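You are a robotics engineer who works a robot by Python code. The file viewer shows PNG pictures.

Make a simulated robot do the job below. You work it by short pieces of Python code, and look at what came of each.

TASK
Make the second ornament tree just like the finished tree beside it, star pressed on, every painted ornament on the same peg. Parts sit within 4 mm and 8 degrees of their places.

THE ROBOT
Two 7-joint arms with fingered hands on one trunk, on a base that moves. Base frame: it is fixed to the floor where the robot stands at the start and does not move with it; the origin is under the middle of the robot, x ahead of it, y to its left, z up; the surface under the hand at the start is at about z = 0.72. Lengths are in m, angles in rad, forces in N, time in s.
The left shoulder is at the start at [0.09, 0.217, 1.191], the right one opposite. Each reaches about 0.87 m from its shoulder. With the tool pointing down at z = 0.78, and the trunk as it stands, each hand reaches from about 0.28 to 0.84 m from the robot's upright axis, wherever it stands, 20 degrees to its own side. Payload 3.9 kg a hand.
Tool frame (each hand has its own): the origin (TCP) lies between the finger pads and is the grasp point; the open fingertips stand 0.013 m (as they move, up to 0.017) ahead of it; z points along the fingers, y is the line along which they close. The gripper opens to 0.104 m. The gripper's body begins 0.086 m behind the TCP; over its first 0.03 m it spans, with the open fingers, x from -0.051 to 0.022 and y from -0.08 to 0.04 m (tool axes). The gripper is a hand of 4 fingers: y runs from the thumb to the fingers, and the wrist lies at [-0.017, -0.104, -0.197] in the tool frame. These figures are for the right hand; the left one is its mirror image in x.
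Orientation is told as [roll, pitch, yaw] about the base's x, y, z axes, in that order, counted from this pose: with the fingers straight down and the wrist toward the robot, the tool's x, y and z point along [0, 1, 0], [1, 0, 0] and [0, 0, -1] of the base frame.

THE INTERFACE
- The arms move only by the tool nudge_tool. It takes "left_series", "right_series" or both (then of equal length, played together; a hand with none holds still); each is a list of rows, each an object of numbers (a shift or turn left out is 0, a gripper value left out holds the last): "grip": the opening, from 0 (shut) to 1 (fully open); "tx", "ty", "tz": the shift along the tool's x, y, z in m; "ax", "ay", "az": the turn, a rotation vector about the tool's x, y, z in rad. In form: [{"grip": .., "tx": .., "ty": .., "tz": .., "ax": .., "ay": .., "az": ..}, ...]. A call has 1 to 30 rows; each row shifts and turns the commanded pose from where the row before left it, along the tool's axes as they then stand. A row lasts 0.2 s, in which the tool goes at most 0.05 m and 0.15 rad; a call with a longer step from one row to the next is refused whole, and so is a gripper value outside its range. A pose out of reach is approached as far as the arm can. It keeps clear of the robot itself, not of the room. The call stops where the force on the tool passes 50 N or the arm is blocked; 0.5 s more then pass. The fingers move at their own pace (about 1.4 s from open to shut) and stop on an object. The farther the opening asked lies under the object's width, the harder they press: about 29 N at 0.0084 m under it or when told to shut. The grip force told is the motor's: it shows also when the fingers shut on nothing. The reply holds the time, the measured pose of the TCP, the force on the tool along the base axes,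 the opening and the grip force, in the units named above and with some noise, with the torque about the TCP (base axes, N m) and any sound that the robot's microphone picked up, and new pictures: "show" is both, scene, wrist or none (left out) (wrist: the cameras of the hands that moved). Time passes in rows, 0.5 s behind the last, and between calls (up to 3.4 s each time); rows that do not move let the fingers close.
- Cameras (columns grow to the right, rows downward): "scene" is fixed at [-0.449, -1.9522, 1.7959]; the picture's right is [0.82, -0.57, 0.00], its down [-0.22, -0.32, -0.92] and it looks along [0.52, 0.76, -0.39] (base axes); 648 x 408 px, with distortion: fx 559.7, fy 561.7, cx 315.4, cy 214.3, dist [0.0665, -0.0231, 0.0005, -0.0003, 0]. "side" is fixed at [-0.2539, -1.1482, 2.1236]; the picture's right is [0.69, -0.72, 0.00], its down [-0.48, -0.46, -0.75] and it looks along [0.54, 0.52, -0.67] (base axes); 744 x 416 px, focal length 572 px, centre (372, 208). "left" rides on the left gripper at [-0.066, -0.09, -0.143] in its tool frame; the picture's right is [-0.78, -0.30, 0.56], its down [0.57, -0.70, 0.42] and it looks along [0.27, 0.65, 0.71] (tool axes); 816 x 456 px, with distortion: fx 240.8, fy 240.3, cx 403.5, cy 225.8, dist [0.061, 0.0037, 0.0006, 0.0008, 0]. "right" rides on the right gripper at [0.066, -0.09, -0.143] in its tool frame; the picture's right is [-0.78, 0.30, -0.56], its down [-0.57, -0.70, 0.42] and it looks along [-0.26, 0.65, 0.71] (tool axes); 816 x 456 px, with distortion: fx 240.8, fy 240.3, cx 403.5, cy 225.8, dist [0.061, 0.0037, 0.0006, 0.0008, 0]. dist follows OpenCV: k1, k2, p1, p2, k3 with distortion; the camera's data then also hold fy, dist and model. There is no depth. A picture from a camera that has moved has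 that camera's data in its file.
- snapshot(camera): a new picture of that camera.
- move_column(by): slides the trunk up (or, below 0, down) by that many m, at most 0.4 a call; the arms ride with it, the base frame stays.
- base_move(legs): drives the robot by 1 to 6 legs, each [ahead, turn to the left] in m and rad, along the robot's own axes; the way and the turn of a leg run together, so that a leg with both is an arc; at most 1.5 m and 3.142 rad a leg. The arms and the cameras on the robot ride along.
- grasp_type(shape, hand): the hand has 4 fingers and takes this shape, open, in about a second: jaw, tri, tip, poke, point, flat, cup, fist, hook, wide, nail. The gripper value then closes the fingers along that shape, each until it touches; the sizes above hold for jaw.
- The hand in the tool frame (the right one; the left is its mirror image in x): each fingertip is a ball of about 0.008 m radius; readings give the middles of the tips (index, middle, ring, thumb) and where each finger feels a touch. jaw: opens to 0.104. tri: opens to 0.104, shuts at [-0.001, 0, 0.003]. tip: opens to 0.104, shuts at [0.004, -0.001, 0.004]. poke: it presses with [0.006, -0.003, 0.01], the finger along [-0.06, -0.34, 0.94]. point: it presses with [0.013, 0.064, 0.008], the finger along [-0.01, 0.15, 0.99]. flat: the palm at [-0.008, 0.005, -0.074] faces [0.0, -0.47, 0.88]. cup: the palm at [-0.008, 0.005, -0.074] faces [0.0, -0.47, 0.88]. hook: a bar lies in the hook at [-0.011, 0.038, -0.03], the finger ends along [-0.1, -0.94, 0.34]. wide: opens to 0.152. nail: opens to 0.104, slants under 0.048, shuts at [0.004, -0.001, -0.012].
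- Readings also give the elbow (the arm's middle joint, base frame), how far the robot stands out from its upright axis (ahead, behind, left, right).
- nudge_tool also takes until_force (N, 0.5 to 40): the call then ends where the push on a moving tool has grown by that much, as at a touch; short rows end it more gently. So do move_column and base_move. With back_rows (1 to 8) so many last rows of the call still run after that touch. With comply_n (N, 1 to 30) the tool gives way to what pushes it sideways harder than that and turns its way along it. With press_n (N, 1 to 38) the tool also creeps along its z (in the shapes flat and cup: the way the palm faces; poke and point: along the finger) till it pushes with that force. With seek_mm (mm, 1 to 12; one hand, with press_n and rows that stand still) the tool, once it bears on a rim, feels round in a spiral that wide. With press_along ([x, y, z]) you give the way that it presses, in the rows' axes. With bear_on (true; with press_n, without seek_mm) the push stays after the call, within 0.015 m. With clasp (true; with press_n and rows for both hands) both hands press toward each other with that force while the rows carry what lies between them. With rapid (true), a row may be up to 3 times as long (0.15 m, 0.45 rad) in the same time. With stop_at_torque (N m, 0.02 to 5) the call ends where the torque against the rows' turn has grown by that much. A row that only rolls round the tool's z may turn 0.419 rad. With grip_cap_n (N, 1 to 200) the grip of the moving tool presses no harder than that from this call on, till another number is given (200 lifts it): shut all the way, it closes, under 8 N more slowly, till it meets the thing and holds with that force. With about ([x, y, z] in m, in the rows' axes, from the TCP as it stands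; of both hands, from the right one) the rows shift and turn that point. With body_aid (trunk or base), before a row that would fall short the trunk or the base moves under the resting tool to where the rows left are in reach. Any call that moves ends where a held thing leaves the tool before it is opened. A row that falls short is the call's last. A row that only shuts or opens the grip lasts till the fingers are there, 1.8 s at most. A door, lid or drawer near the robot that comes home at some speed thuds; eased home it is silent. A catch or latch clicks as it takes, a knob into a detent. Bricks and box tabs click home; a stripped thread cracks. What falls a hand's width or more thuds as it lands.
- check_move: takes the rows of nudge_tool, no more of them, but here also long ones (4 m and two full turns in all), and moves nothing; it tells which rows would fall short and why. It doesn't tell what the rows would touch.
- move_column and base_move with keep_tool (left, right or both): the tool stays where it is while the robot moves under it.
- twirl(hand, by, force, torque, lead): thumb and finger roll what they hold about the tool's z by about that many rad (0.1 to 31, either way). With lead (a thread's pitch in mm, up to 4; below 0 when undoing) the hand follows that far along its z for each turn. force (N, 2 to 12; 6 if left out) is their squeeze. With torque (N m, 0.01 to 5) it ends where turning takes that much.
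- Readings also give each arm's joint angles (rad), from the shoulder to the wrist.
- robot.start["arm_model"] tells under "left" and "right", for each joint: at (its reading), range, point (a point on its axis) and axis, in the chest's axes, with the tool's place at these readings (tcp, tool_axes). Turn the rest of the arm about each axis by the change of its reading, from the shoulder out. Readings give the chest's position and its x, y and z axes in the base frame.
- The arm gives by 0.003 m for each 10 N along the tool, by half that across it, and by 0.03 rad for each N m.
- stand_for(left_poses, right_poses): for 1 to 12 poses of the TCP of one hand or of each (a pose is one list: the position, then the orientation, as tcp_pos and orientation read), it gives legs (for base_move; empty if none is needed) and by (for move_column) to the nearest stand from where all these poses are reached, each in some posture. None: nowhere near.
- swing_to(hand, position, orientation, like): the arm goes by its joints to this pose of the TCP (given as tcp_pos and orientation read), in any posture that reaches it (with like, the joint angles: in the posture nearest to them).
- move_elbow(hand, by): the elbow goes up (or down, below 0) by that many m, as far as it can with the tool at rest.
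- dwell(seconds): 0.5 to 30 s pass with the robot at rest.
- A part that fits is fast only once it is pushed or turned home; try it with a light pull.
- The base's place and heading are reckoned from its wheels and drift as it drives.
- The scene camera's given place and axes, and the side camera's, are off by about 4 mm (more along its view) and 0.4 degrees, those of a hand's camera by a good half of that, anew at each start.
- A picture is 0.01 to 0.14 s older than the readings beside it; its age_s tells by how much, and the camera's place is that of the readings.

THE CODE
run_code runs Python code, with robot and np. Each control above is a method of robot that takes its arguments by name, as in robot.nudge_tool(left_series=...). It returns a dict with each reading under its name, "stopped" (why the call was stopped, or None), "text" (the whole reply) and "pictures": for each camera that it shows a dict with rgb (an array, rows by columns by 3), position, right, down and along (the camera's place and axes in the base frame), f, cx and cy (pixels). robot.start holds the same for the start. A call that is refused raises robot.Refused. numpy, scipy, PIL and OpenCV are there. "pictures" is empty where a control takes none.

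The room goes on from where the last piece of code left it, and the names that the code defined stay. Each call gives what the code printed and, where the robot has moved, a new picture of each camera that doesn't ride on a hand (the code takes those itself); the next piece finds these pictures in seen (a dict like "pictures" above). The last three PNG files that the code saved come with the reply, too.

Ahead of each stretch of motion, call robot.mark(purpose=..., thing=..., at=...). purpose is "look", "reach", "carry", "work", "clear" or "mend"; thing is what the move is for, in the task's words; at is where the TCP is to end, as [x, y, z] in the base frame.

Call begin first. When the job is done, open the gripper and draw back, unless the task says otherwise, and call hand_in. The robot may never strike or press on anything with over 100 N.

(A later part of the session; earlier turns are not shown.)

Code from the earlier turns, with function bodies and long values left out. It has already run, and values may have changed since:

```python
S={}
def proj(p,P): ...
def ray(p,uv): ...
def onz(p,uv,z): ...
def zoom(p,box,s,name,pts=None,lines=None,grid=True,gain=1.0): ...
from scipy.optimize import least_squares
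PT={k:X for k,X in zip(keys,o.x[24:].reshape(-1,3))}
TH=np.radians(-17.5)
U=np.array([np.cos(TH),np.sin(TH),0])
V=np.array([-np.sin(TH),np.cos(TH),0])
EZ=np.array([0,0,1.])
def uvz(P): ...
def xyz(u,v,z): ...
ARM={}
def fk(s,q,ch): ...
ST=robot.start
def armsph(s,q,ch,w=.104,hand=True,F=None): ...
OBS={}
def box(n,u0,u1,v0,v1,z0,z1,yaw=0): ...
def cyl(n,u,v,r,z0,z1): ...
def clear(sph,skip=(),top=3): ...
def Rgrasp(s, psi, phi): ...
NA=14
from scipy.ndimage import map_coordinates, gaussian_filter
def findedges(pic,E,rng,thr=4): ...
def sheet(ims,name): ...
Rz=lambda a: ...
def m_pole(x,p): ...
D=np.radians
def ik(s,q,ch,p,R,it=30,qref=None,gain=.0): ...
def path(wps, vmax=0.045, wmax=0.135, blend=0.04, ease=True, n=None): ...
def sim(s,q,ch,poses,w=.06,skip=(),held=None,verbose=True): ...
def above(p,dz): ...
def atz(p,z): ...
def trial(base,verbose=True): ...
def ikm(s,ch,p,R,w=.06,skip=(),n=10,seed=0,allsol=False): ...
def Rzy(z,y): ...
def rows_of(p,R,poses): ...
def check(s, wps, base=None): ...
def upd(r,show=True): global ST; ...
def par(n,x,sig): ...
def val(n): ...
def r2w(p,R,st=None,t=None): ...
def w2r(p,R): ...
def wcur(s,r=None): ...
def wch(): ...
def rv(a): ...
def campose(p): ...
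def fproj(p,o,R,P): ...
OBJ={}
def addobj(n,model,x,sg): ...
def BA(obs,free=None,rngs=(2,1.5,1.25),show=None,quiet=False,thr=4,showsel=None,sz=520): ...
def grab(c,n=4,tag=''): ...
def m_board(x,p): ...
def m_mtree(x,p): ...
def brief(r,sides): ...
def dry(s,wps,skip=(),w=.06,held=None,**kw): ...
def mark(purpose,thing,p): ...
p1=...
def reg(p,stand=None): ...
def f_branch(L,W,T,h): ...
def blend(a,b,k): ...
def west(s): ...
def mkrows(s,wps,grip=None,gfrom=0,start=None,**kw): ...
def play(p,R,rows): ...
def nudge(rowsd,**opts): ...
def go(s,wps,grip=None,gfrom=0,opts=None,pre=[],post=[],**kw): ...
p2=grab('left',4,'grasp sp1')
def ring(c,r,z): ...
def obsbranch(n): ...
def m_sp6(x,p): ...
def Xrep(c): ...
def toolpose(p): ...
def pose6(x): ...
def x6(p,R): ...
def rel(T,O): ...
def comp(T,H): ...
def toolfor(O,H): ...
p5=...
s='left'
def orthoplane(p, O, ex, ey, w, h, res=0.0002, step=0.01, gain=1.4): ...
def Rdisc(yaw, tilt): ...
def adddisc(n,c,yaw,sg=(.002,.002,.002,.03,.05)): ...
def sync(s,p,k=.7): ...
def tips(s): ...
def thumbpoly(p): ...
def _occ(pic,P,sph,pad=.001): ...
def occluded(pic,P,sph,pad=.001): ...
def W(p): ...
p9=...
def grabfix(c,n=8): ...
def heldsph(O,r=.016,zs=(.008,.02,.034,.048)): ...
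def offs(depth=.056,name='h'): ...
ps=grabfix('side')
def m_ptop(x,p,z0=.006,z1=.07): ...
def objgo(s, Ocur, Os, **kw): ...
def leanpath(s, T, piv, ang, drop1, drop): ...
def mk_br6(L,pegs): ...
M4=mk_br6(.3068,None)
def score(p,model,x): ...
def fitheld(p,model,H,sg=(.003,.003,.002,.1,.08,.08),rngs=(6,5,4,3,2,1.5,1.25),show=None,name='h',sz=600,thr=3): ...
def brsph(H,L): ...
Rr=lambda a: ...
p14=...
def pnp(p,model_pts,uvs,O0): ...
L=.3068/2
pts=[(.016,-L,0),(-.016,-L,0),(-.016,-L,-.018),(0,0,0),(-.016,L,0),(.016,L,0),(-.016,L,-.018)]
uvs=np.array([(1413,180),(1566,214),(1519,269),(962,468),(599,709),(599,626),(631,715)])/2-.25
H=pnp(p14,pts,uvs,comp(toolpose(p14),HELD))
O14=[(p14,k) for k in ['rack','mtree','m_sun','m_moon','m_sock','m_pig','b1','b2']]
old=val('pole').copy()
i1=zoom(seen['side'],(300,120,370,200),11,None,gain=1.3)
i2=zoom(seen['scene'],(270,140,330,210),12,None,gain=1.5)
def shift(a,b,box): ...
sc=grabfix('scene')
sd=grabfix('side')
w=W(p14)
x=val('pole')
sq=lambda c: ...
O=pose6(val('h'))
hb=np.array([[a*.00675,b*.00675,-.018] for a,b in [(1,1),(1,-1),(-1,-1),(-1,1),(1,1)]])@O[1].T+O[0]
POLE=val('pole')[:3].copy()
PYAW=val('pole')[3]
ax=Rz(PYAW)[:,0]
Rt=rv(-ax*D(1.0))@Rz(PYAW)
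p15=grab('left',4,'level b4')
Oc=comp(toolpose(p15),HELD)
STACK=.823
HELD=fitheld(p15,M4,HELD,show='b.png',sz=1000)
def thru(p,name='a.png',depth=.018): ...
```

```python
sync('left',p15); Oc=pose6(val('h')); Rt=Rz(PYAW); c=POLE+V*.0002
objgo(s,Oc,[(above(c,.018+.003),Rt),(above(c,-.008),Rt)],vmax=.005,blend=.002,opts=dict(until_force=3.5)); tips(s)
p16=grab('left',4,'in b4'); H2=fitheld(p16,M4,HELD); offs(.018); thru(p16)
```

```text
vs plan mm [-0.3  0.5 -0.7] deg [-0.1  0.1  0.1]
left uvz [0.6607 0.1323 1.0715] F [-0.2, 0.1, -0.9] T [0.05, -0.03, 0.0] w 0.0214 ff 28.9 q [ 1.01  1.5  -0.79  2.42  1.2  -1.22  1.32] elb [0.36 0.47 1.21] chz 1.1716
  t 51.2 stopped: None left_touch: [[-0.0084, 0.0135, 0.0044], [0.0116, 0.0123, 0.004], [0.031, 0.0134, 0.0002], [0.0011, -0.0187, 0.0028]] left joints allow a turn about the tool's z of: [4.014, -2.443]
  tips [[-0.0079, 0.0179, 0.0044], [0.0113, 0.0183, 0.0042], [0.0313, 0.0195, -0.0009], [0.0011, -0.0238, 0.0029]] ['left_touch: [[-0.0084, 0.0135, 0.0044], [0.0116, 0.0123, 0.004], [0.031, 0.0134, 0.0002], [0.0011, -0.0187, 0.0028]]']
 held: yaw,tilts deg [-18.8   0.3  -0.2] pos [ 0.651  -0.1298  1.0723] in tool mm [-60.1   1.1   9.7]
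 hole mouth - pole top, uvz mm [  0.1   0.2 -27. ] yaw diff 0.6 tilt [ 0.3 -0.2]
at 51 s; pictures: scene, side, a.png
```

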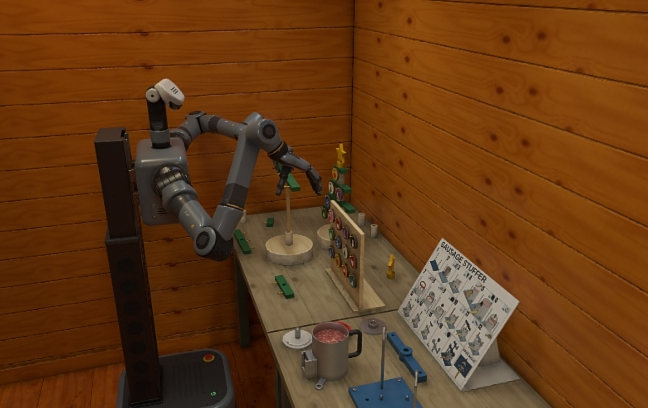

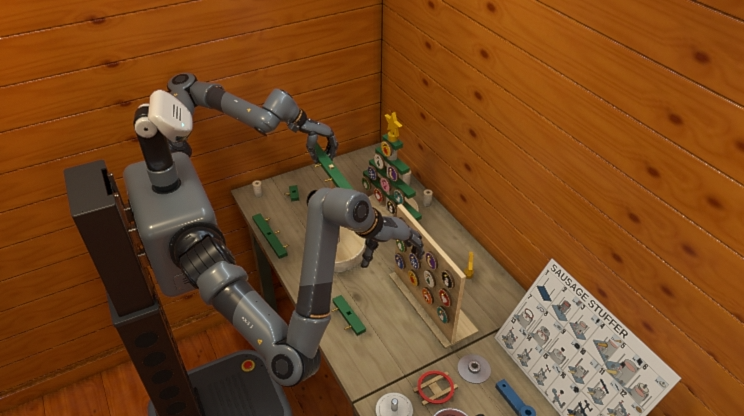

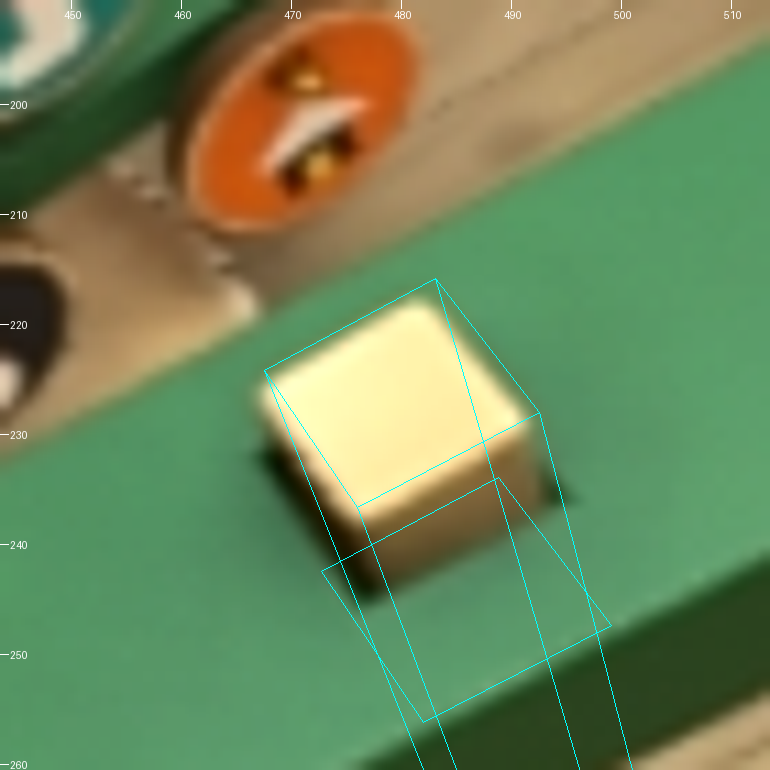

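```python
def slide(s,ztop_now,ztop_end,what,vmax=.022,w=.03):
    p0=west(s); d=ztop_now-ztop_end; wps=[(above(p0[0],-(d-.005)),p0[1])]
    if not dry(s,wps,vmax=vmax,w=w): return False
    mark('carry',what,above(p0[0],-d)); go(s,wps,vmax=vmax)
    p1=west(s); go(s,[(above(p1[0],-.008),p1[1])],n=4,ease=False,opts=dict(until_force=3))
    print(' sank mm',round((p0[0][2]-west(s)[0][2])*1000,1),'expected',round(d*1000,1)); return True
slide(s,val('h')[2],.841,'four-peg branch')
p17=grab('left',4,'seat b4'); H2=fitheld(p17,M4,HELD,show='a.png',sz=1000); offs(.018)
```

```text
left n=12 err=0.000 arm=(0.029, 'lwall', 5, 1) hand=(0.036, 'stack', 7, 11) held=(9,) self=0.181 jm=(0.08, 4, 1) q=[ 0.61  1.26 -1.11  2.24  0.44 -0.97  1.46] elb=[0.36 0.47 1.1 ]
   every row is in reach
  vs plan mm [-0.5 -0.4 -0.3] deg [0.1 0.2 0. ]
left uvz [0.6605 0.1316 0.8454] F [-0.4, 0.0, -0.6] T [0.06, -0.04, 0.01] w 0.0207 ff 28.8 q [ 0.64  1.27 -1.14  2.24  0.45 -0.96  1.48] elb [0.36 0.47 1.1 ] chz 1.1688
  t 54.0 stopped: None left_touch: [[-0.0086, 0.014, 0.0045], [0.0116, 0.0136, 0.0043], [0.0309, 0.0136, -0.0003], [0.0016, -0.0189, 0.0034]] left joints allow a turn about the tool's z of: [0.698, -1.745]
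  vs plan mm [ 0.3 -0.1  1.8] deg [-0.1 -0.   0.1]
left uvz [0.661  0.1318 0.8394] F [-0.2, 0.6, 1.5] T [-0.06, -0.01, -0.01] w 0.0206 ff 29.3 q [ 0.62  1.26 -1.14  2.22  0.43 -0.95  1.48] elb [0.36 0.47 1.1 ] chz 1.1688
  t 55.3 stopped: None left_touch: [[-0.0078, 0.0146, 0.0039], [0.011, 0.0132, 0.0035], [0.0309, 0.0138, 0.0007], [0.0001, -0.0192, 0.002]] left joints allow a turn about the tool's z of: [0.698, -1.745]
 sank mm 233.7 expected 231.3
 held: yaw,tilts deg [-17.8  -0.9  -0.1] pos [ 0.6544 -0.1308  0.8394] in tool mm [-59.    3.    9.9]
 hole mouth - pole top, uvz mm [   3.7   -0.1 -259.9] yaw diff 1.6 tilt [-0.9 -0.1]
at 55 s; pictures: scene, side, a.png
```

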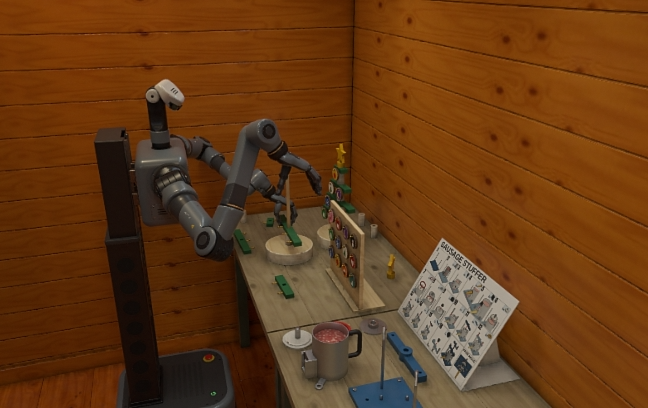

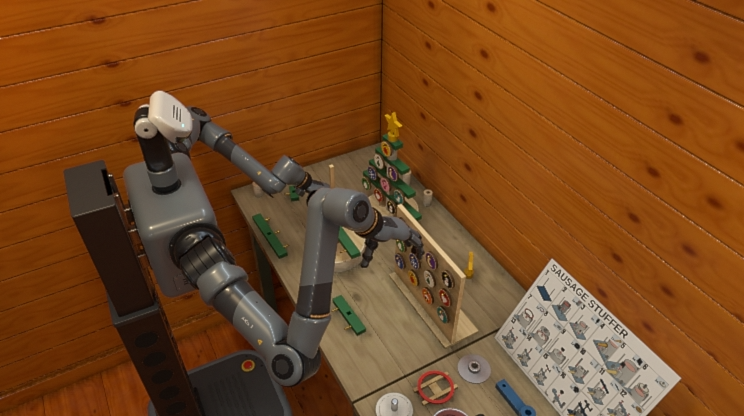

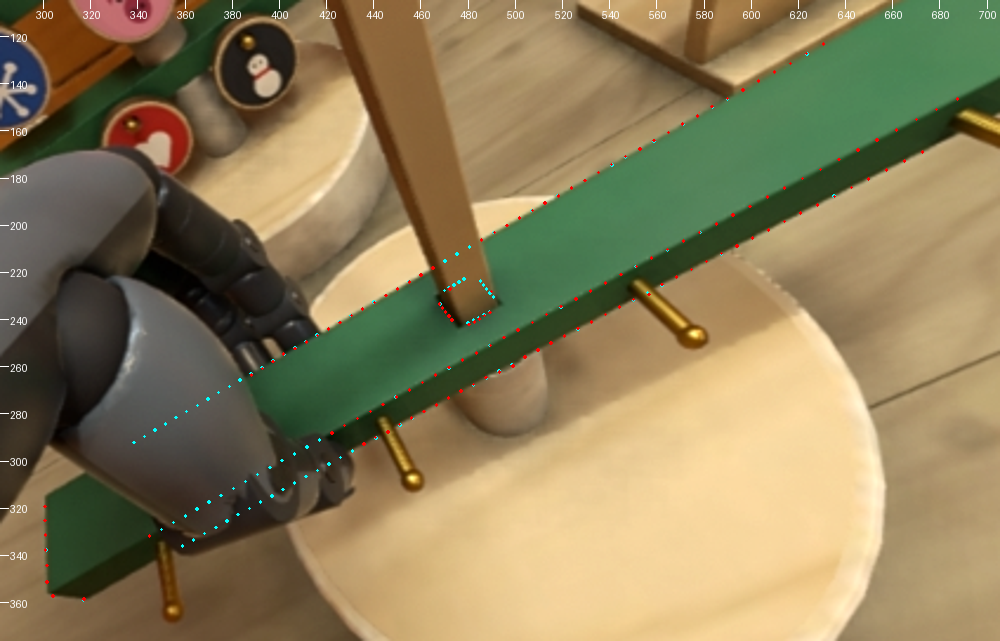

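```python
cyl('stack',.66,.072,.017,.767,.84); box('t4',.66-.038,.66+.017,.072-.155,.072+.155,.821,.84,D(-1.5))
s='left'; p0=west(s); Ga=Rgrasp(s,D(-40),0); pre=atz(PT['sp2'],.82)
wps=[(above(p0[0],.045)+V*.005,p0[1]),(xyz(.60,.30,.90),Rgrasp(s,D(-65),D(3))),(above(pre,.03)-V*.02,Ga),(pre,Ga)]
if dry(s,wps,w=.056,blend=.025):
    mark('clear','four-peg branch',above(p0[0],.045))
    nudge({s:[dict(grip=.52)]})
    mark('reach','second spacer',pre)
    go(s,wps,blend=.025)
    p18=grab('left',6,'pre sp2'); zoom(p18,(0,0,816,456),2,'a.png',grid=False,gain=1.3)
w=W(ps); a,R=toolpose(p9); T=np.array(p9['st']['left_fingertips'])@R.T+a; i1=zoom(w,(308,128,352,172),16,None,pts=T,gain=2)
w=W(sd); a,R=toolpose(p14); T=np.array(p14['st']['left_fingertips'])@R.T+a; i2=zoom(w,(300,122,344,166),16,None,pts=T,gain=2); sheet([i1,i2],'b.png')
```

```text
left n=12 err=0.004 arm=(0.006, 'lwall', 5, 4) hand=(0.005, 'lwall', 26, 11) held=(9,) self=0.180 jm=(0.0, 4, 5) q=[ 0.22  2.04 -1.17  2.28  0.33 -0.79  2.27] elb=[0.24 0.49 1.28]
   every row is in reach
  vs plan mm [ 0.2 -0.1  0.7] deg [-0. -0.  0.]
left uvz [0.6611 0.1317 0.8389] F [-0.2, -0.2, 0.1] T [-0.03, 0.0, 0.01] w 0.0533 ff 0.1 q [ 0.62  1.26 -1.14  2.22  0.43 -0.95  1.48] elb [0.36 0.47 1.1 ] chz 1.1687
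  t 56.8 stopped: None left_mean force: [0.13, -0.27, 0.55] right_mean force: [0.04, 0.1, -0.03] left joints allow a turn about the tool's z of: [0.698, -1.745]
  vs plan mm [-0.9  0.3 -2. ] deg [ 0.1 -0.1 -0.1]
left uvz [0.5357 0.4836 0.818 ] F [-0.5, -0.2, 0.1] T [0.0, 0.01, -0.04] w 0.0536 ff 0.0 q [ 0.07  2.04 -1.04  2.26  0.32 -0.78  2.31] elb [0.24 0.48 1.28] chz 1.1712
  t 59.6 stopped: None left joints allow a turn about the tool's z of: [0.524, -1.571]
at 60 s; pictures: scene, side, a.png, b.png
```

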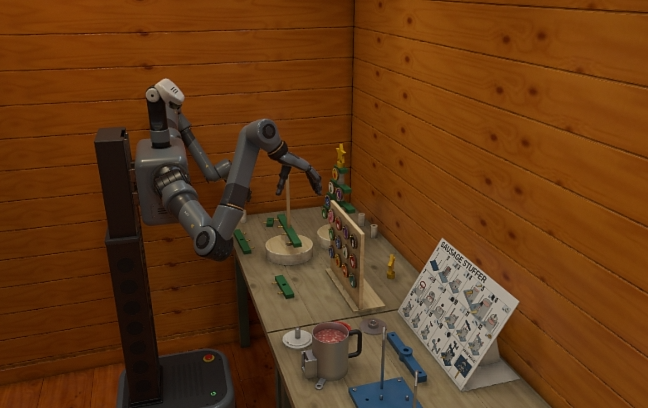

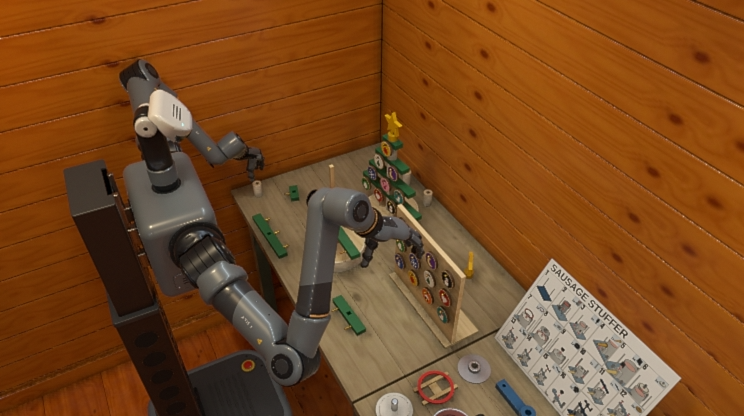

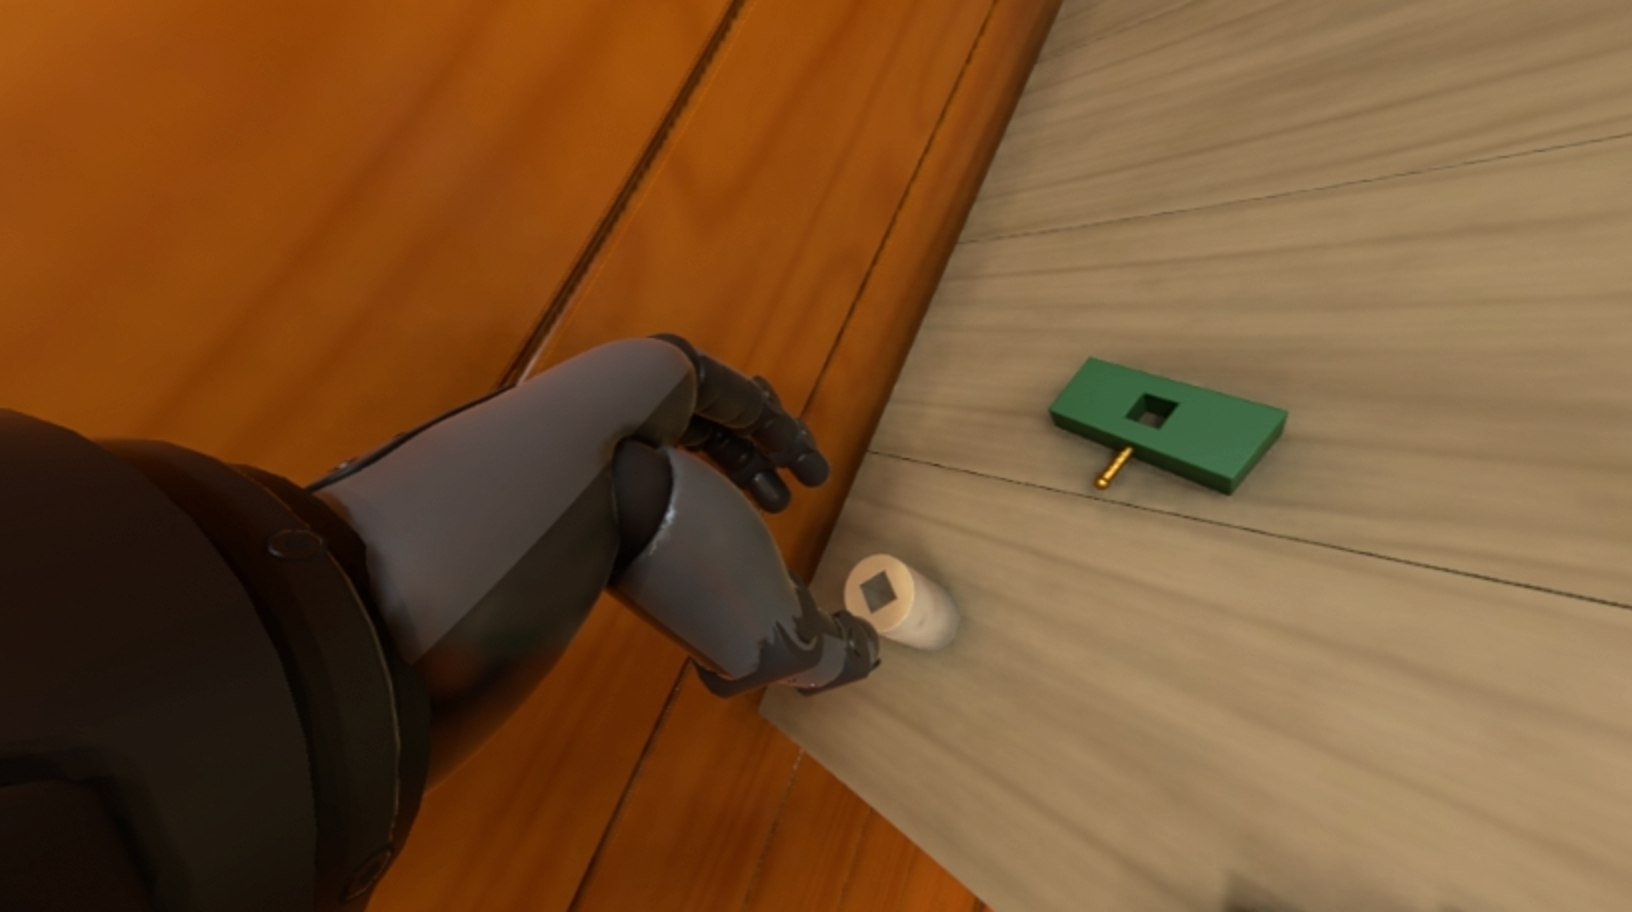

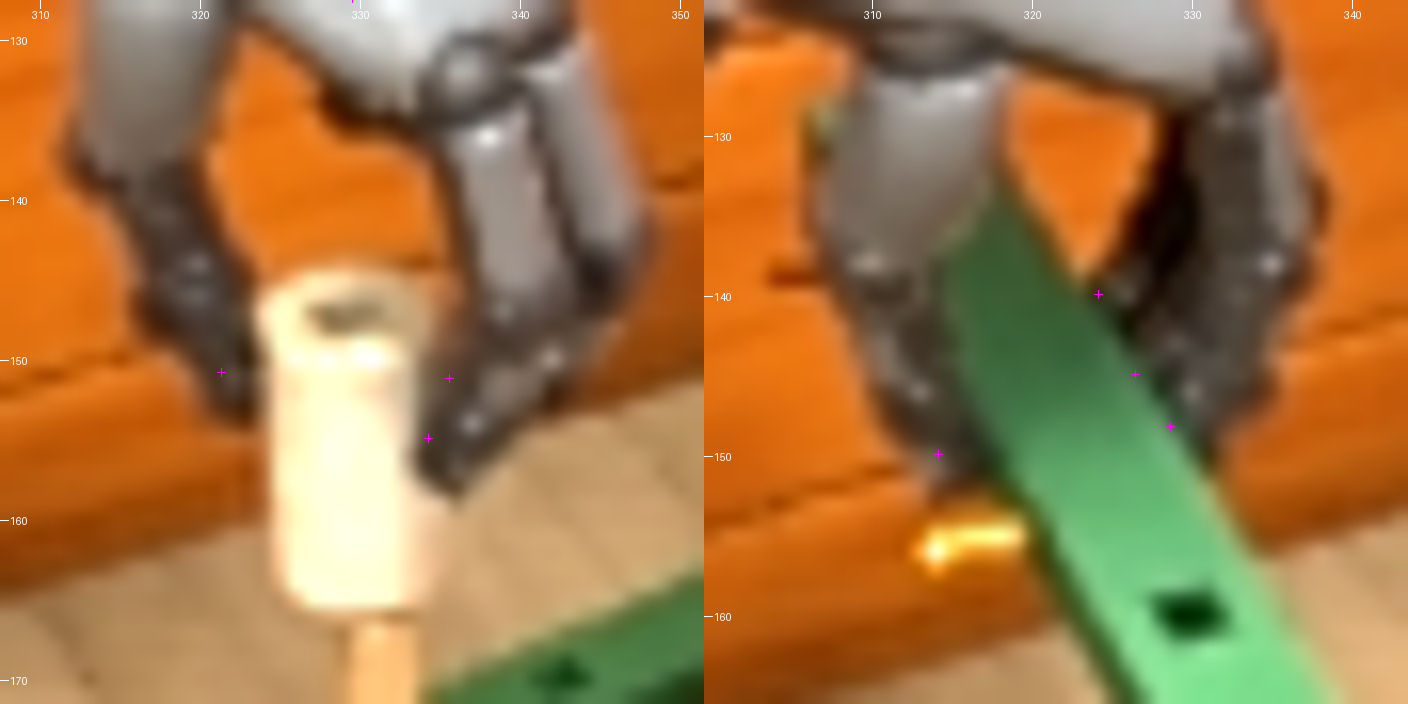

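```python
DEL={'left':np.array([.001,.004,.004]),'right':np.zeros(3)}
def findspacer(p,uv,name='h',show='a.png'):
    w=W(p); c=onz(w,uv,.7705); best=None
    for y in np.arange(-.7,.8,.39):
        addobj(name,m_sp6,[*c,y,0,0],[.003,.003,.0007,.3,.002,.002]); BA([(p,name)],free=[name],rngs=(3,2,1.5),quiet=True,thr=3)
        E=m_sp6(val(name),w)[-16:]; q,n,ok,wt=findedges(w,E,1.25,3); r=np.abs(((proj(w,E[:,:3])-q)*n).sum(1)); r[~ok]=1.5
        if best is None or r.mean()<best[0]: best=(r.mean(),val(name).copy())
    x=best[1]; x[3]=(x[3]+np.pi/4)%(np.pi/2)-np.pi/4
    addobj(name,m_sp6,x,[.003,.003,.0007,.3,.002,.002]); BA([(p,name)],free=[name],rngs=(1.5,1.25),quiet=True,thr=3,show=show)
    x=val(name); print('spacer',uvz(x[:3]),'hole yaw (table)',np.degrees(x[3]-TH).round(1),'res',round(best[0],2)); return x
x=findspacer(p18,(439.5,295.5))
BA([(p18,'b1')],free=['j'],rngs=(4,3,2,1.5)); print(val(p18['id'])); x=findspacer(p18,(439.5,295.5))
_sim=sim
def dry(s,wps,skip=(),w=.06,held=None,minarm=.015,minhand=.008,**kw):
    rows,poses=mkrows(s,wps,**kw); q=np.array(ST[s+'_joint angles']); ch=wch(); m=ARM[s]; wa=(9,);wh=(9,);wo=(9,);wm=(9,);we=0
    for i,(p,R) in enumerate(poses):
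        q,err,F=ik(s,q,ch,p,R); sph=armsph(s,q,ch,w,F=F); sph[NA:-4,:3]+=R@DEL[s]
        wa=min(wa,(*clear(sph[:NA],skip,1)[0],i)); wh=min(wh,(*clear(sph[NA:],tuple(skip)+('table',),1)[0],i)); we=max(we,err)
        if held is not None: wo=min(wo,(*clear(np.c_[held[:,:3]@R.T+p,held[:,3]],tuple(skip)+('table',),1)[0],i))
        mg=np.minimum(q-m['rng'][:,0],m['rng'][:,1]-q); wm=min(wm,(round(float(mg.min()),2),int(mg.argmin())+1,i))
    print(f' {s} n={len(poses)} err={we:.3f} arm={wa} hand={wh} held={wo} jm={wm} q={q.round(2)} elb={uvz(F[2][3]).round(2)}')
    if len(rows)>30: print('  too many rows'); return False
    t=robot.check_move(**{s+'_series':rows})['text'].split('\n')[0]
    if not t.startswith('every'): print('  ',t); return False
    if wa[0]<minarm or wh[0]<minhand: print('  too close'); return False
    return True
# the wall, from the table edge in this picture
for uv in [(437,226),(383,355),(520,18)]: print(uvz(onz(W(p18),uv,.7155)))
```

```text
spacer [0.5331 0.4795 0.7709] hole yaw (table) 49.3 res 0.12
j27:b1:60:0.12
[ 0.0003 -0.0011 -0.     -0.0008 -0.0003  0.0003]
spacer [0.5344 0.4795 0.771 ] hole yaw (table) 49.2 res 0.13
[0.6139 0.5477 0.7155]
[0.4521 0.5478 0.7155]
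[0.9739 0.5597 0.7155]
at 60 s; pictures: a.png
```

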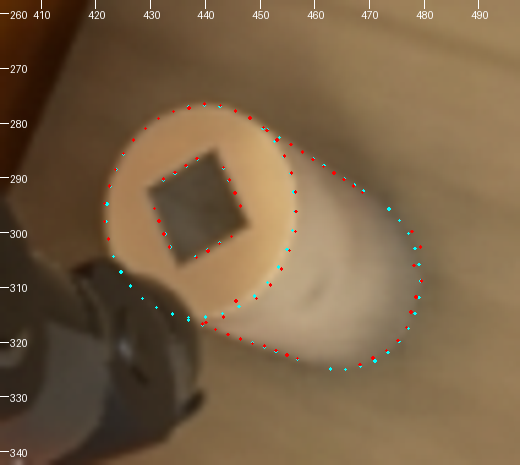

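```python
sync('left',p18); x=val('h').copy(); Ga=Rgrasp(s,D(-40),0)
g=x[:3]-Ga@np.array([0.0005,.0042,-.011])
wps=[(above(g,.03),Ga),(g,Ga)]
if dry(s,wps,skip=('sp2',),w=.046,vmax=.025,blend=.012,minarm=.005):
    mark('reach','second spacer',g)
    go(s,wps,grip=.44,vmax=.025,blend=.012,post=[dict(grip=.223),{},{}],opts=dict(grip_cap_n=9)); tips(s)
    p19=grab('left',4,'held sp2'); HELD=fitheld(p19,m_sp6,rel(toolpose(p19),pose6(x)),show='a.png',rngs=(4,3,2,1.5,1.25))
```

```text
left n=4 err=0.000 arm=(0.003, 'lwall', 5, 3) hand=(0.006, 'lwall', 26, 0) held=(9,) jm=(0.27, 4, 0) q=[ 0.04  1.83 -1.06  2.15  0.19 -0.85  2.31] elb=[0.24 0.5  1.22]
  too close
at 60 s; pictures: scene, side
```

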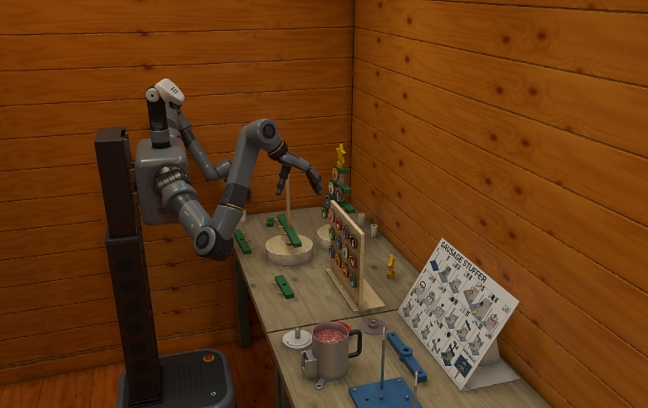

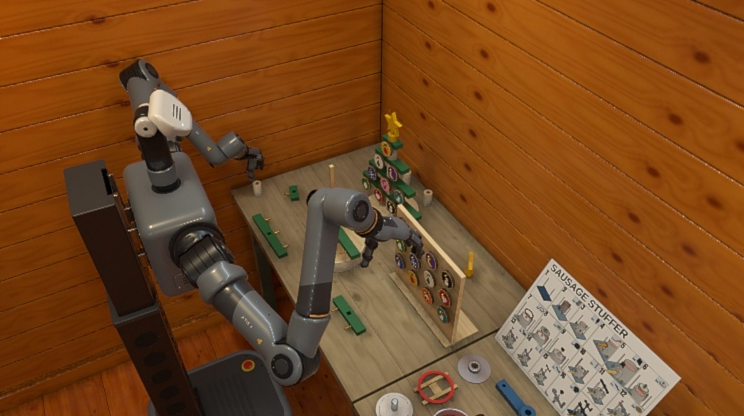

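```python
def seam(p,a,b,n=25):
    w=W(p); g=gaussian_filter(p['rgb'].astype(float).mean(2),.8); a=np.array(a,float);b=np.array(b,float); t=(b-a)/np.linalg.norm(b-a); nn=np.array([-t[1],t[0]]); out=[]
    for f in np.linspace(0,1,n):
        q=a+(b-a)*f; ss=np.arange(-5,5.01,.25); Q=q+ss[:,None]*nn; v=map_coordinates(g,[Q[:,1],Q[:,0]],order=1); out.append(Q[v.argmin()])
    Rr=np.array([ray(w,q) for q in out]); N=np.linalg.svd(Rr)[2][2]; k=np.abs(Rr@N)<2.5*np.median(np.abs(Rr@N)); N=np.linalg.svd(Rr[k])[2][2]
    d=np.cross(N,EZ); d/=np.linalg.norm(d); d*=np.sign(d@U); return N,N@w['position'],np.degrees(np.arctan2(d[1],d[0]))
A=[]
for p,a,b in [(S['left'],(190,20),(35,195)),(p1,(440,18),(10,118)),(p5,(330,3),(5,42)),(p5,(330,95),(5,156)),(p2,(300,20),(20,100))]:
    print(seam(p,a,b)[2])
p0=west(s)
q=np.array(ST['left_joint angles']); F=fk(s,q,wch()); print(uvz(F[2][1]),uvz(F[2][3]),uvz(F[3][3]))
```

```text
-46.3120821327989
-17.724219214496983
8.66299805333314
-17.744706237813023
7.684003048335965
[0.2194 0.2165 1.1713] [0.2419 0.4851 1.2802] [-0.8148  0.2749 -0.5104]
at 60 s; pictures: none, as the robot has not moved
```

```python
box('lwall',-2,2,.564,1.5,0,3)
def simq(s,q,ch,wps,w=.03,skip=(),**kw):
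    poses=path(wps,**kw); E=[]
    q=_sim(s,q,ch,poses,w=w,skip=skip)
    return q
def elbpath(s,q,ch,wps,**kw):
    E=[]
    for p,R in path(wps,**kw): q,e,F=ik(s,q,ch,p,R); E.append(uvz(F[2][3])[1])
    return np.round(E,3)
ch0=wch(); q0=np.array(ST['left_joint angles']); Gp=Rgrasp(s,D(-91),0); tp=atz(POLE,1.135)
for lift in (0,.06,.15,.3):
    ch=(ch0[0]+[0,0,-.058+lift],ch0[1]); st=(above(g,lift),Ga)
    w1=[st,(above(st[0],.05)+U*.03-V*.02,Ga),(xyz(.65,.2,1.14),Rgrasp(s,D(-80),0)),(above(tp,.012)+V*.03,Gp),(tp,Gp)]
    print('lift',lift,elbpath(s,q0,ch,w1)); q=simq(s,q0,ch,w1,skip=('sp2',))
    w2=[(tp,Gp)]+leanpath(s,(above(tp,-.04),Gp),np.array([0,0,.008]),D(-34),.035,.2)
    print('   ',elbpath(s,q,ch,w2)); simq(s,q,ch,w2,skip=('sp2','pole'))
```

```text
lift 0 [0.481 0.473 0.463 0.452 0.446 0.445 0.447 0.451 0.468 0.448 0.429 0.416 0.402 0.387 0.378 0.376]
 left n=16 err=0.031 arm=(0.028, 'lwall', 5, 0) hand=(0.027, 'lwall', 26, 0) held=(9,) self=0.127 jm=(0.0, 4, 4) q=[-0.76  2.51  1.33  2.05  1.7  -1.22  1.28] elb=[0.35 0.38 1.31]
    [0.389 0.408 0.422 0.435 0.442 0.442 0.433 0.425 0.421 0.42 ]
 left n=10 err=0.003 arm=(0.067, 'lwall', 5, 4) hand=(0.028, 't4', 31, 9) held=(9,) self=0.134 jm=(0.0, 1, 9) q=[-1.15  2.42  0.72  2.12 -0.03 -0.2   2.77] elb=[0.37 0.42 1.24]
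lift 0.06 [0.481 0.474 0.466 0.458 0.451 0.448 0.449 0.457 0.453 0.434 0.422 0.408 0.394 0.384 0.38 ]
 left n=15 err=0.026 arm=(0.028, 'lwall', 5, 0) hand=(0.027, 'lwall', 26, 0) held=(9,) self=0.130 jm=(0.0, 4, 4) q=[-0.82  2.5   1.25  2.16  1.56 -1.12  1.39] elb=[0.36 0.38 1.36]
    [0.391 0.406 0.418 0.429 0.434 0.429 0.423 0.415 0.408 0.405]
 left n=10 err=0.124 arm=(0.075, 'lwall', 5, 4) hand=(0.101, 't4', 31, 7) held=(9,) self=0.136 jm=(0.0, 1, 7) q=[-1.15  2.48  0.79  2.02 -0.39 -0.25  3.  ] elb=[0.38 0.41 1.3 ]
lift 0.15 [0.481 0.475 0.471 0.47  0.47  0.475 0.493 0.499 0.49  0.475 0.454 0.43  0.412 0.403]
 left n=14 err=0.011 arm=(0.01, 'lwall', 5, 7) hand=(0.026, 'lwall', 26, 0) held=(9,) self=0.159 jm=(0.0, 4, 4) q=[ 0.98  1.   -0.81  2.33  0.86 -1.7   1.33] elb=[0.45 0.4  1.21]
    [0.415 0.432 0.445 0.455 0.46  0.457 0.45  0.441 0.434 0.43 ]
 left n=10 err=0.000 arm=(0.049, 'lwall', 5, 4) hand=(0.026, 't4', 31, 9) held=(9,) self=0.158 jm=(0.13, 4, 2) q=[ 0.18  0.93 -0.78  2.07  0.42 -0.68  1.31] elb=[0.29 0.43 1.08]
lift 0.3 [0.48  0.478 0.484 0.493 0.501 0.501 0.493 0.479 0.46  0.436 0.417 0.407]
 left n=12 err=0.000 arm=(0.008, 'lwall', 5, 4) hand=(0.027, 'lwall', 26, 0) held=(9,) self=0.154 jm=(0.07, 4, 4) q=[ 0.72  0.95 -1.05  2.24  0.45 -1.47  1.37] elb=[0.41 0.41 1.3 ]
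    [0.415 0.427 0.437 0.445 0.446 0.438 0.424 0.406 0.392 0.386]
 left n=10 err=0.000 arm=(0.063, 'lwall', 5, 4) hand=(0.026, 't4', 31, 9) held=(9,) self=0.131 jm=(0.29, 4, 0) q=[ 0.2   0.73 -0.97  1.58  0.16 -0.32  1.42] elb=[0.3  0.39 1.19]
at 60 s; pictures: none, as the robot has not moved
```

```python
for lift in (0.,.058,.12):
  for uu in (.72,.76):
    ch=(ch0[0]+[0,0,-.058+lift],ch0[1]); st=(above(g,lift),Ga)
    w1=[st,(atz(st[0],max(st[0][2],.84))+U*.04-V*.02,Ga),(xyz(uu,.33,.92),Rgrasp(s,D(-70),0)),(xyz(uu,.2,1.14),Rgrasp(s,D(-91),0)),(above(tp,.012)+U*.02+V*.02,Gp),(tp,Gp)]
    print('lift',lift,uu,elbpath(s,q0,ch,w1)); q=simq(s,q0,ch,w1,skip=('sp2',))
    w2=[(tp,Gp)]+leanpath(s,(above(tp,-.04),Gp),np.array([0,0,.008]),D(-34),.035,.2)
    simq(s,q,ch,w2,skip=('sp2','pole'))
```

```text
lift 0.0 0.72 [0.479 0.47  0.469 0.478 0.49  0.499 0.497 0.492 0.488 0.483 0.475 0.464 0.45  0.434 0.423 0.409 0.402 0.399]
 left n=18 err=0.000 arm=(0.01, 'lwall', 5, 5) hand=(0.024, 'lwall', 26, 0) held=(9,) self=0.157 jm=(0.13, 4, 2) q=[ 1.49  1.17 -0.85  2.2   1.35 -1.71  1.33] elb=[0.45 0.4  1.2 ]
 left n=10 err=0.000 arm=(0.027, 'lwall', 5, 6) hand=(0.026, 't4', 31, 9) held=(9,) self=0.163 jm=(0.08, 4, 5) q=[ 0.56  1.35 -0.86  2.36  0.7  -0.75  1.59] elb=[0.34 0.48 1.06]
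lift 0.0 0.76 [0.479 0.47  0.471 0.482 0.495 0.5   0.494 0.483 0.476 0.471 0.463 0.453 0.439 0.425 0.416 0.413 0.406 0.401 0.399]
 left n=19 err=0.000 arm=(0.009, 'lwall', 5, 5) hand=(0.024, 'lwall', 26, 0) held=(9,) self=0.157 jm=(0.14, 4, 2) q=[ 1.49  1.17 -0.85  2.2   1.35 -1.71  1.33] elb=[0.45 0.4  1.2 ]
 left n=10 err=0.000 arm=(0.027, 'lwall', 5, 6) hand=(0.026, 't4', 31, 9) held=(9,) self=0.163 jm=(0.08, 4, 5) q=[ 0.56  1.35 -0.86  2.36  0.7  -0.75  1.59] elb=[0.34 0.48 1.06]
lift 0.058 0.72 [0.487 0.492 0.497 0.5   0.5   0.496 0.492 0.489 0.486 0.481 0.474 0.464 0.451 0.435 0.416 0.406 0.402]
 left n=17 err=0.000 arm=(0.009, 'lwall', 5, 3) hand=(0.029, 'lwall', 26, 0) held=(9,) self=0.161 jm=(0.22, 4, 0) q=[ 1.27  1.11 -0.79  2.28  1.17 -1.73  1.35] elb=[0.46 0.4  1.2 ]
 left n=10 err=0.000 arm=(0.033, 'lwall', 5, 5) hand=(0.026, 't4', 31, 9) held=(9,) self=0.166 jm=(0.09, 4, 4) q=[ 0.34  1.15 -0.77  2.27  0.57 -0.77  1.46] elb=[0.32 0.46 1.05]
lift 0.058 0.76 [0.487 0.493 0.498 0.501 0.499 0.492 0.483 0.477 0.474 0.47  0.463 0.453 0.442 0.434 0.425 0.413 0.405 0.402]
 left n=18 err=0.000 arm=(0.008, 'lwall', 5, 3) hand=(0.029, 'lwall', 26, 0) held=(9,) self=0.161 jm=(0.22, 4, 0) q=[ 1.27  1.11 -0.79  2.28  1.17 -1.72  1.35] elb=[0.46 0.4  1.2 ]
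 left n=10 err=0.000 arm=(0.033, 'lwall', 5, 5) hand=(0.026, 't4', 31, 9) held=(9,) self=0.166 jm=(0.09, 4, 4) q=[ 0.34  1.15 -0.77  2.27  0.57 -0.77  1.46] elb=[0.32 0.46 1.05]
lift 0.12 0.72 [0.491 0.499 0.502 0.501 0.496 0.489 0.488 0.486 0.484 0.479 0.472 0.462 0.447 0.427 0.415 0.41 ]
 left n=16 err=0.000 arm=(0.007, 'lwall', 5, 2) hand=(0.03, 'lwall', 26, 0) held=(9,) self=0.164 jm=(0.18, 4, 15) q=[ 1.14  1.1  -0.86  2.33  1.01 -1.66  1.38] elb=[0.45 0.41 1.23]
 left n=10 err=0.000 arm=(0.035, 'lwall', 5, 4) hand=(0.026, 't4', 31, 9) held=(9,) self=0.167 jm=(0.1, 4, 3) q=[ 0.29  1.06 -0.86  2.14  0.42 -0.66  1.46] elb=[0.32 0.45 1.09]
lift 0.12 0.76 [0.491 0.499 0.502 0.501 0.496 0.486 0.476 0.473 0.473 0.47  0.465 0.458 0.451 0.444 0.436 0.424 0.415 0.41 ]
 left n=18 err=0.000 arm=(0.007, 'lwall', 5, 2) hand=(0.03, 'lwall', 26, 0) held=(9,) self=0.164 jm=(0.18, 4, 17) q=[ 1.14  1.1  -0.86  2.33  1.01 -1.66  1.38] elb=[0.45 0.41 1.23]
 left n=10 err=0.000 arm=(0.035, 'lwall', 5, 4) hand=(0.026, 't4', 31, 9) held=(9,) self=0.167 jm=(0.1, 4, 3) q=[ 0.29  1.06 -0.86  2.14  0.42 -0.66  1.46] elb=[0.32 0.45 1.09]
at 60 s; pictures: none, as the robot has not moved
```

```python
wps=[(above(g,.03),Ga),(g,Ga)]
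if dry(s,wps,skip=('sp2',),w=.046,vmax=.025,blend=.012,minarm=.005):
    mark('reach','second spacer',g)
    go(s,wps,grip=.44,vmax=.025,blend=.012,post=[dict(grip=.223),{},{}],opts=dict(grip_cap_n=9)); tips(s)
    p19=grab('left',4,'held sp2'); HELD=fitheld(p19,m_sp6,rel(toolpose(p19),pose6(x)),show='a.png',rngs=(4,3,2,1.5,1.25))
```

```text
left n=4 err=0.000 arm=(0.007, 'lwall', 5, 3) hand=(0.01, 'lwall', 26, 0) held=(9,) jm=(0.27, 4, 0) q=[ 0.04  1.83 -1.06  2.15  0.19 -0.85  2.31] elb=[0.24 0.5  1.22]
  vs plan mm [-1.5  1.3  1.2] deg [ 0.1 -0.  -0.1]
left uvz [0.5306 0.4773 0.7612] F [0.0, 0.3, 0.0] T [0.04, -0.02, 0.03] w 0.0259 ff 8.9 q [ 0.04  1.83 -1.06  2.15  0.19 -0.85  2.32] elb [0.24 0.5  1.22] chz 1.1712
  t 62.6 stopped: None left_mean force: [-0.16, 0.14, -0.08] left_touch: [[-0.0072, 0.0142, 0.004], [0.0081, 0.0139, 0.0035], -, [-0.0006, -0.0148, 0.0022]] right_mean force: [0.08, 0.05, -0.07] left joints allow a turn about the tool's z of: [0.524, -1.571]
  tips [[-0.0096, 0.0214, 0.0031], [0.0112, 0.0202, 0.0023], [0.0311, 0.0157, 0.0001], [-0.0003, -0.0206, 0.0033]] ['left_touch: [[-0.0072, 0.0142, 0.004], [0.0081, 0.0139, 0.0035], None, [-0.0006, -0.0148, 0.0022]]']
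 held: yaw,tilts deg [31.   0.3 -0.2] pos [0.6517 0.298  0.773 ] in tool mm [  0.5   4.2 -11.7]
at 63 s; pictures: scene, side, a.png
```

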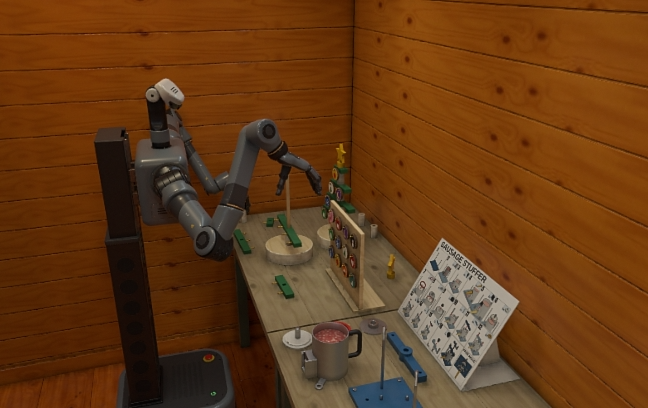

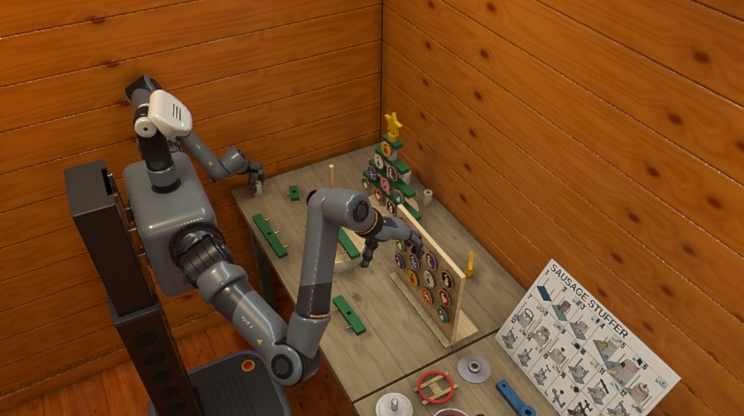

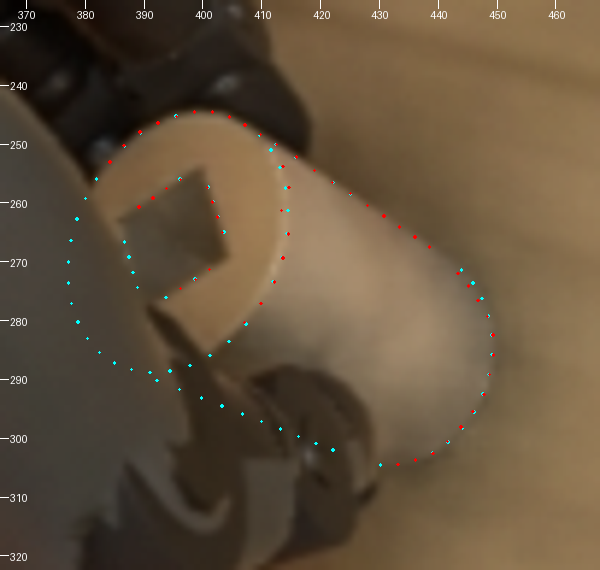

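```python
def spsph(H): return np.array([[*(H[0]+H[1]@[0,0,-z]),.016] for z in (.012,.028,.044)])
def yaw_near(y,target):
    return target+np.round((y-target)/(np.pi/2))*np.pi/2
OBS.pop('sp2',None); y0=val('h')[3]; yt=yaw_near(y0-D(51),PYAW); print(np.degrees(yt-y0))
Th=toolfor((above(POLE,.056+.010),Rz(yt)),HELD); T0=west(s)
wps=[(above(T0[0],.07)+U*.03-V*.02,T0[1]),(xyz(.71,.33,.92),Rz(D(-30))@T0[1]),(xyz(.72,.2,1.135),Th[1]),(above(Th[0],.012)+U*.015+V*.02,Th[1]),Th]
if dry(s,wps,held=spsph(HELD),w=.028,blend=.035,minarm=.004):
    mark('carry','second spacer',Th[0])
    go(s,wps,blend=.035); tips(s)
    p20=grab('left',6,'hover sp2'); zoom(p20,(0,0,816,456),2,'a.png',grid=False,gain=1.2)
```

```text
-50.389256659391485
 left n=17 err=0.000 arm=(0.009, 'lwall', 5, 4) hand=(0.021, 'lwall', 26, 0) held=(0.006, 'pole', 2, 16) jm=(0.22, 4, 2) q=[ 1.29  1.12 -0.8   2.29  1.19 -1.73  1.37] elb=[0.46 0.4  1.21]
  vs plan mm [ 0.4  0.3 -0.1] deg [-0.2  0.3 -0.1]
left uvz [0.656  0.0717 1.1355] F [-0.1, 0.2, -0.6] T [-0.01, 0.01, 0.01] w 0.0243 ff 4.0 q [ 1.25  1.1  -0.78  2.29  1.16 -1.74  1.36] elb [0.46 0.4  1.2 ] chz 1.1783
  t 66.5 stopped: None left_touch: [[-0.0062, 0.0146, 0.0038], [0.0076, 0.0133, 0.0039], -, [-0.001, -0.0159, 0.0022]] left joints allow a turn about the tool's z of: [4.014, -2.269]
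  tips [[-0.0089, 0.0202, 0.0041], [0.0112, 0.019, 0.0043], [0.0309, 0.0124, -0.0003], [0.0002, -0.0249, 0.0028]] ['left_touch: [[-0.0062, 0.0146, 0.0038], [0.0076, 0.0133, 0.0039], None, [-0.001, -0.0159, 0.0022]]']
at 66 s; pictures: scene, side, a.png
```

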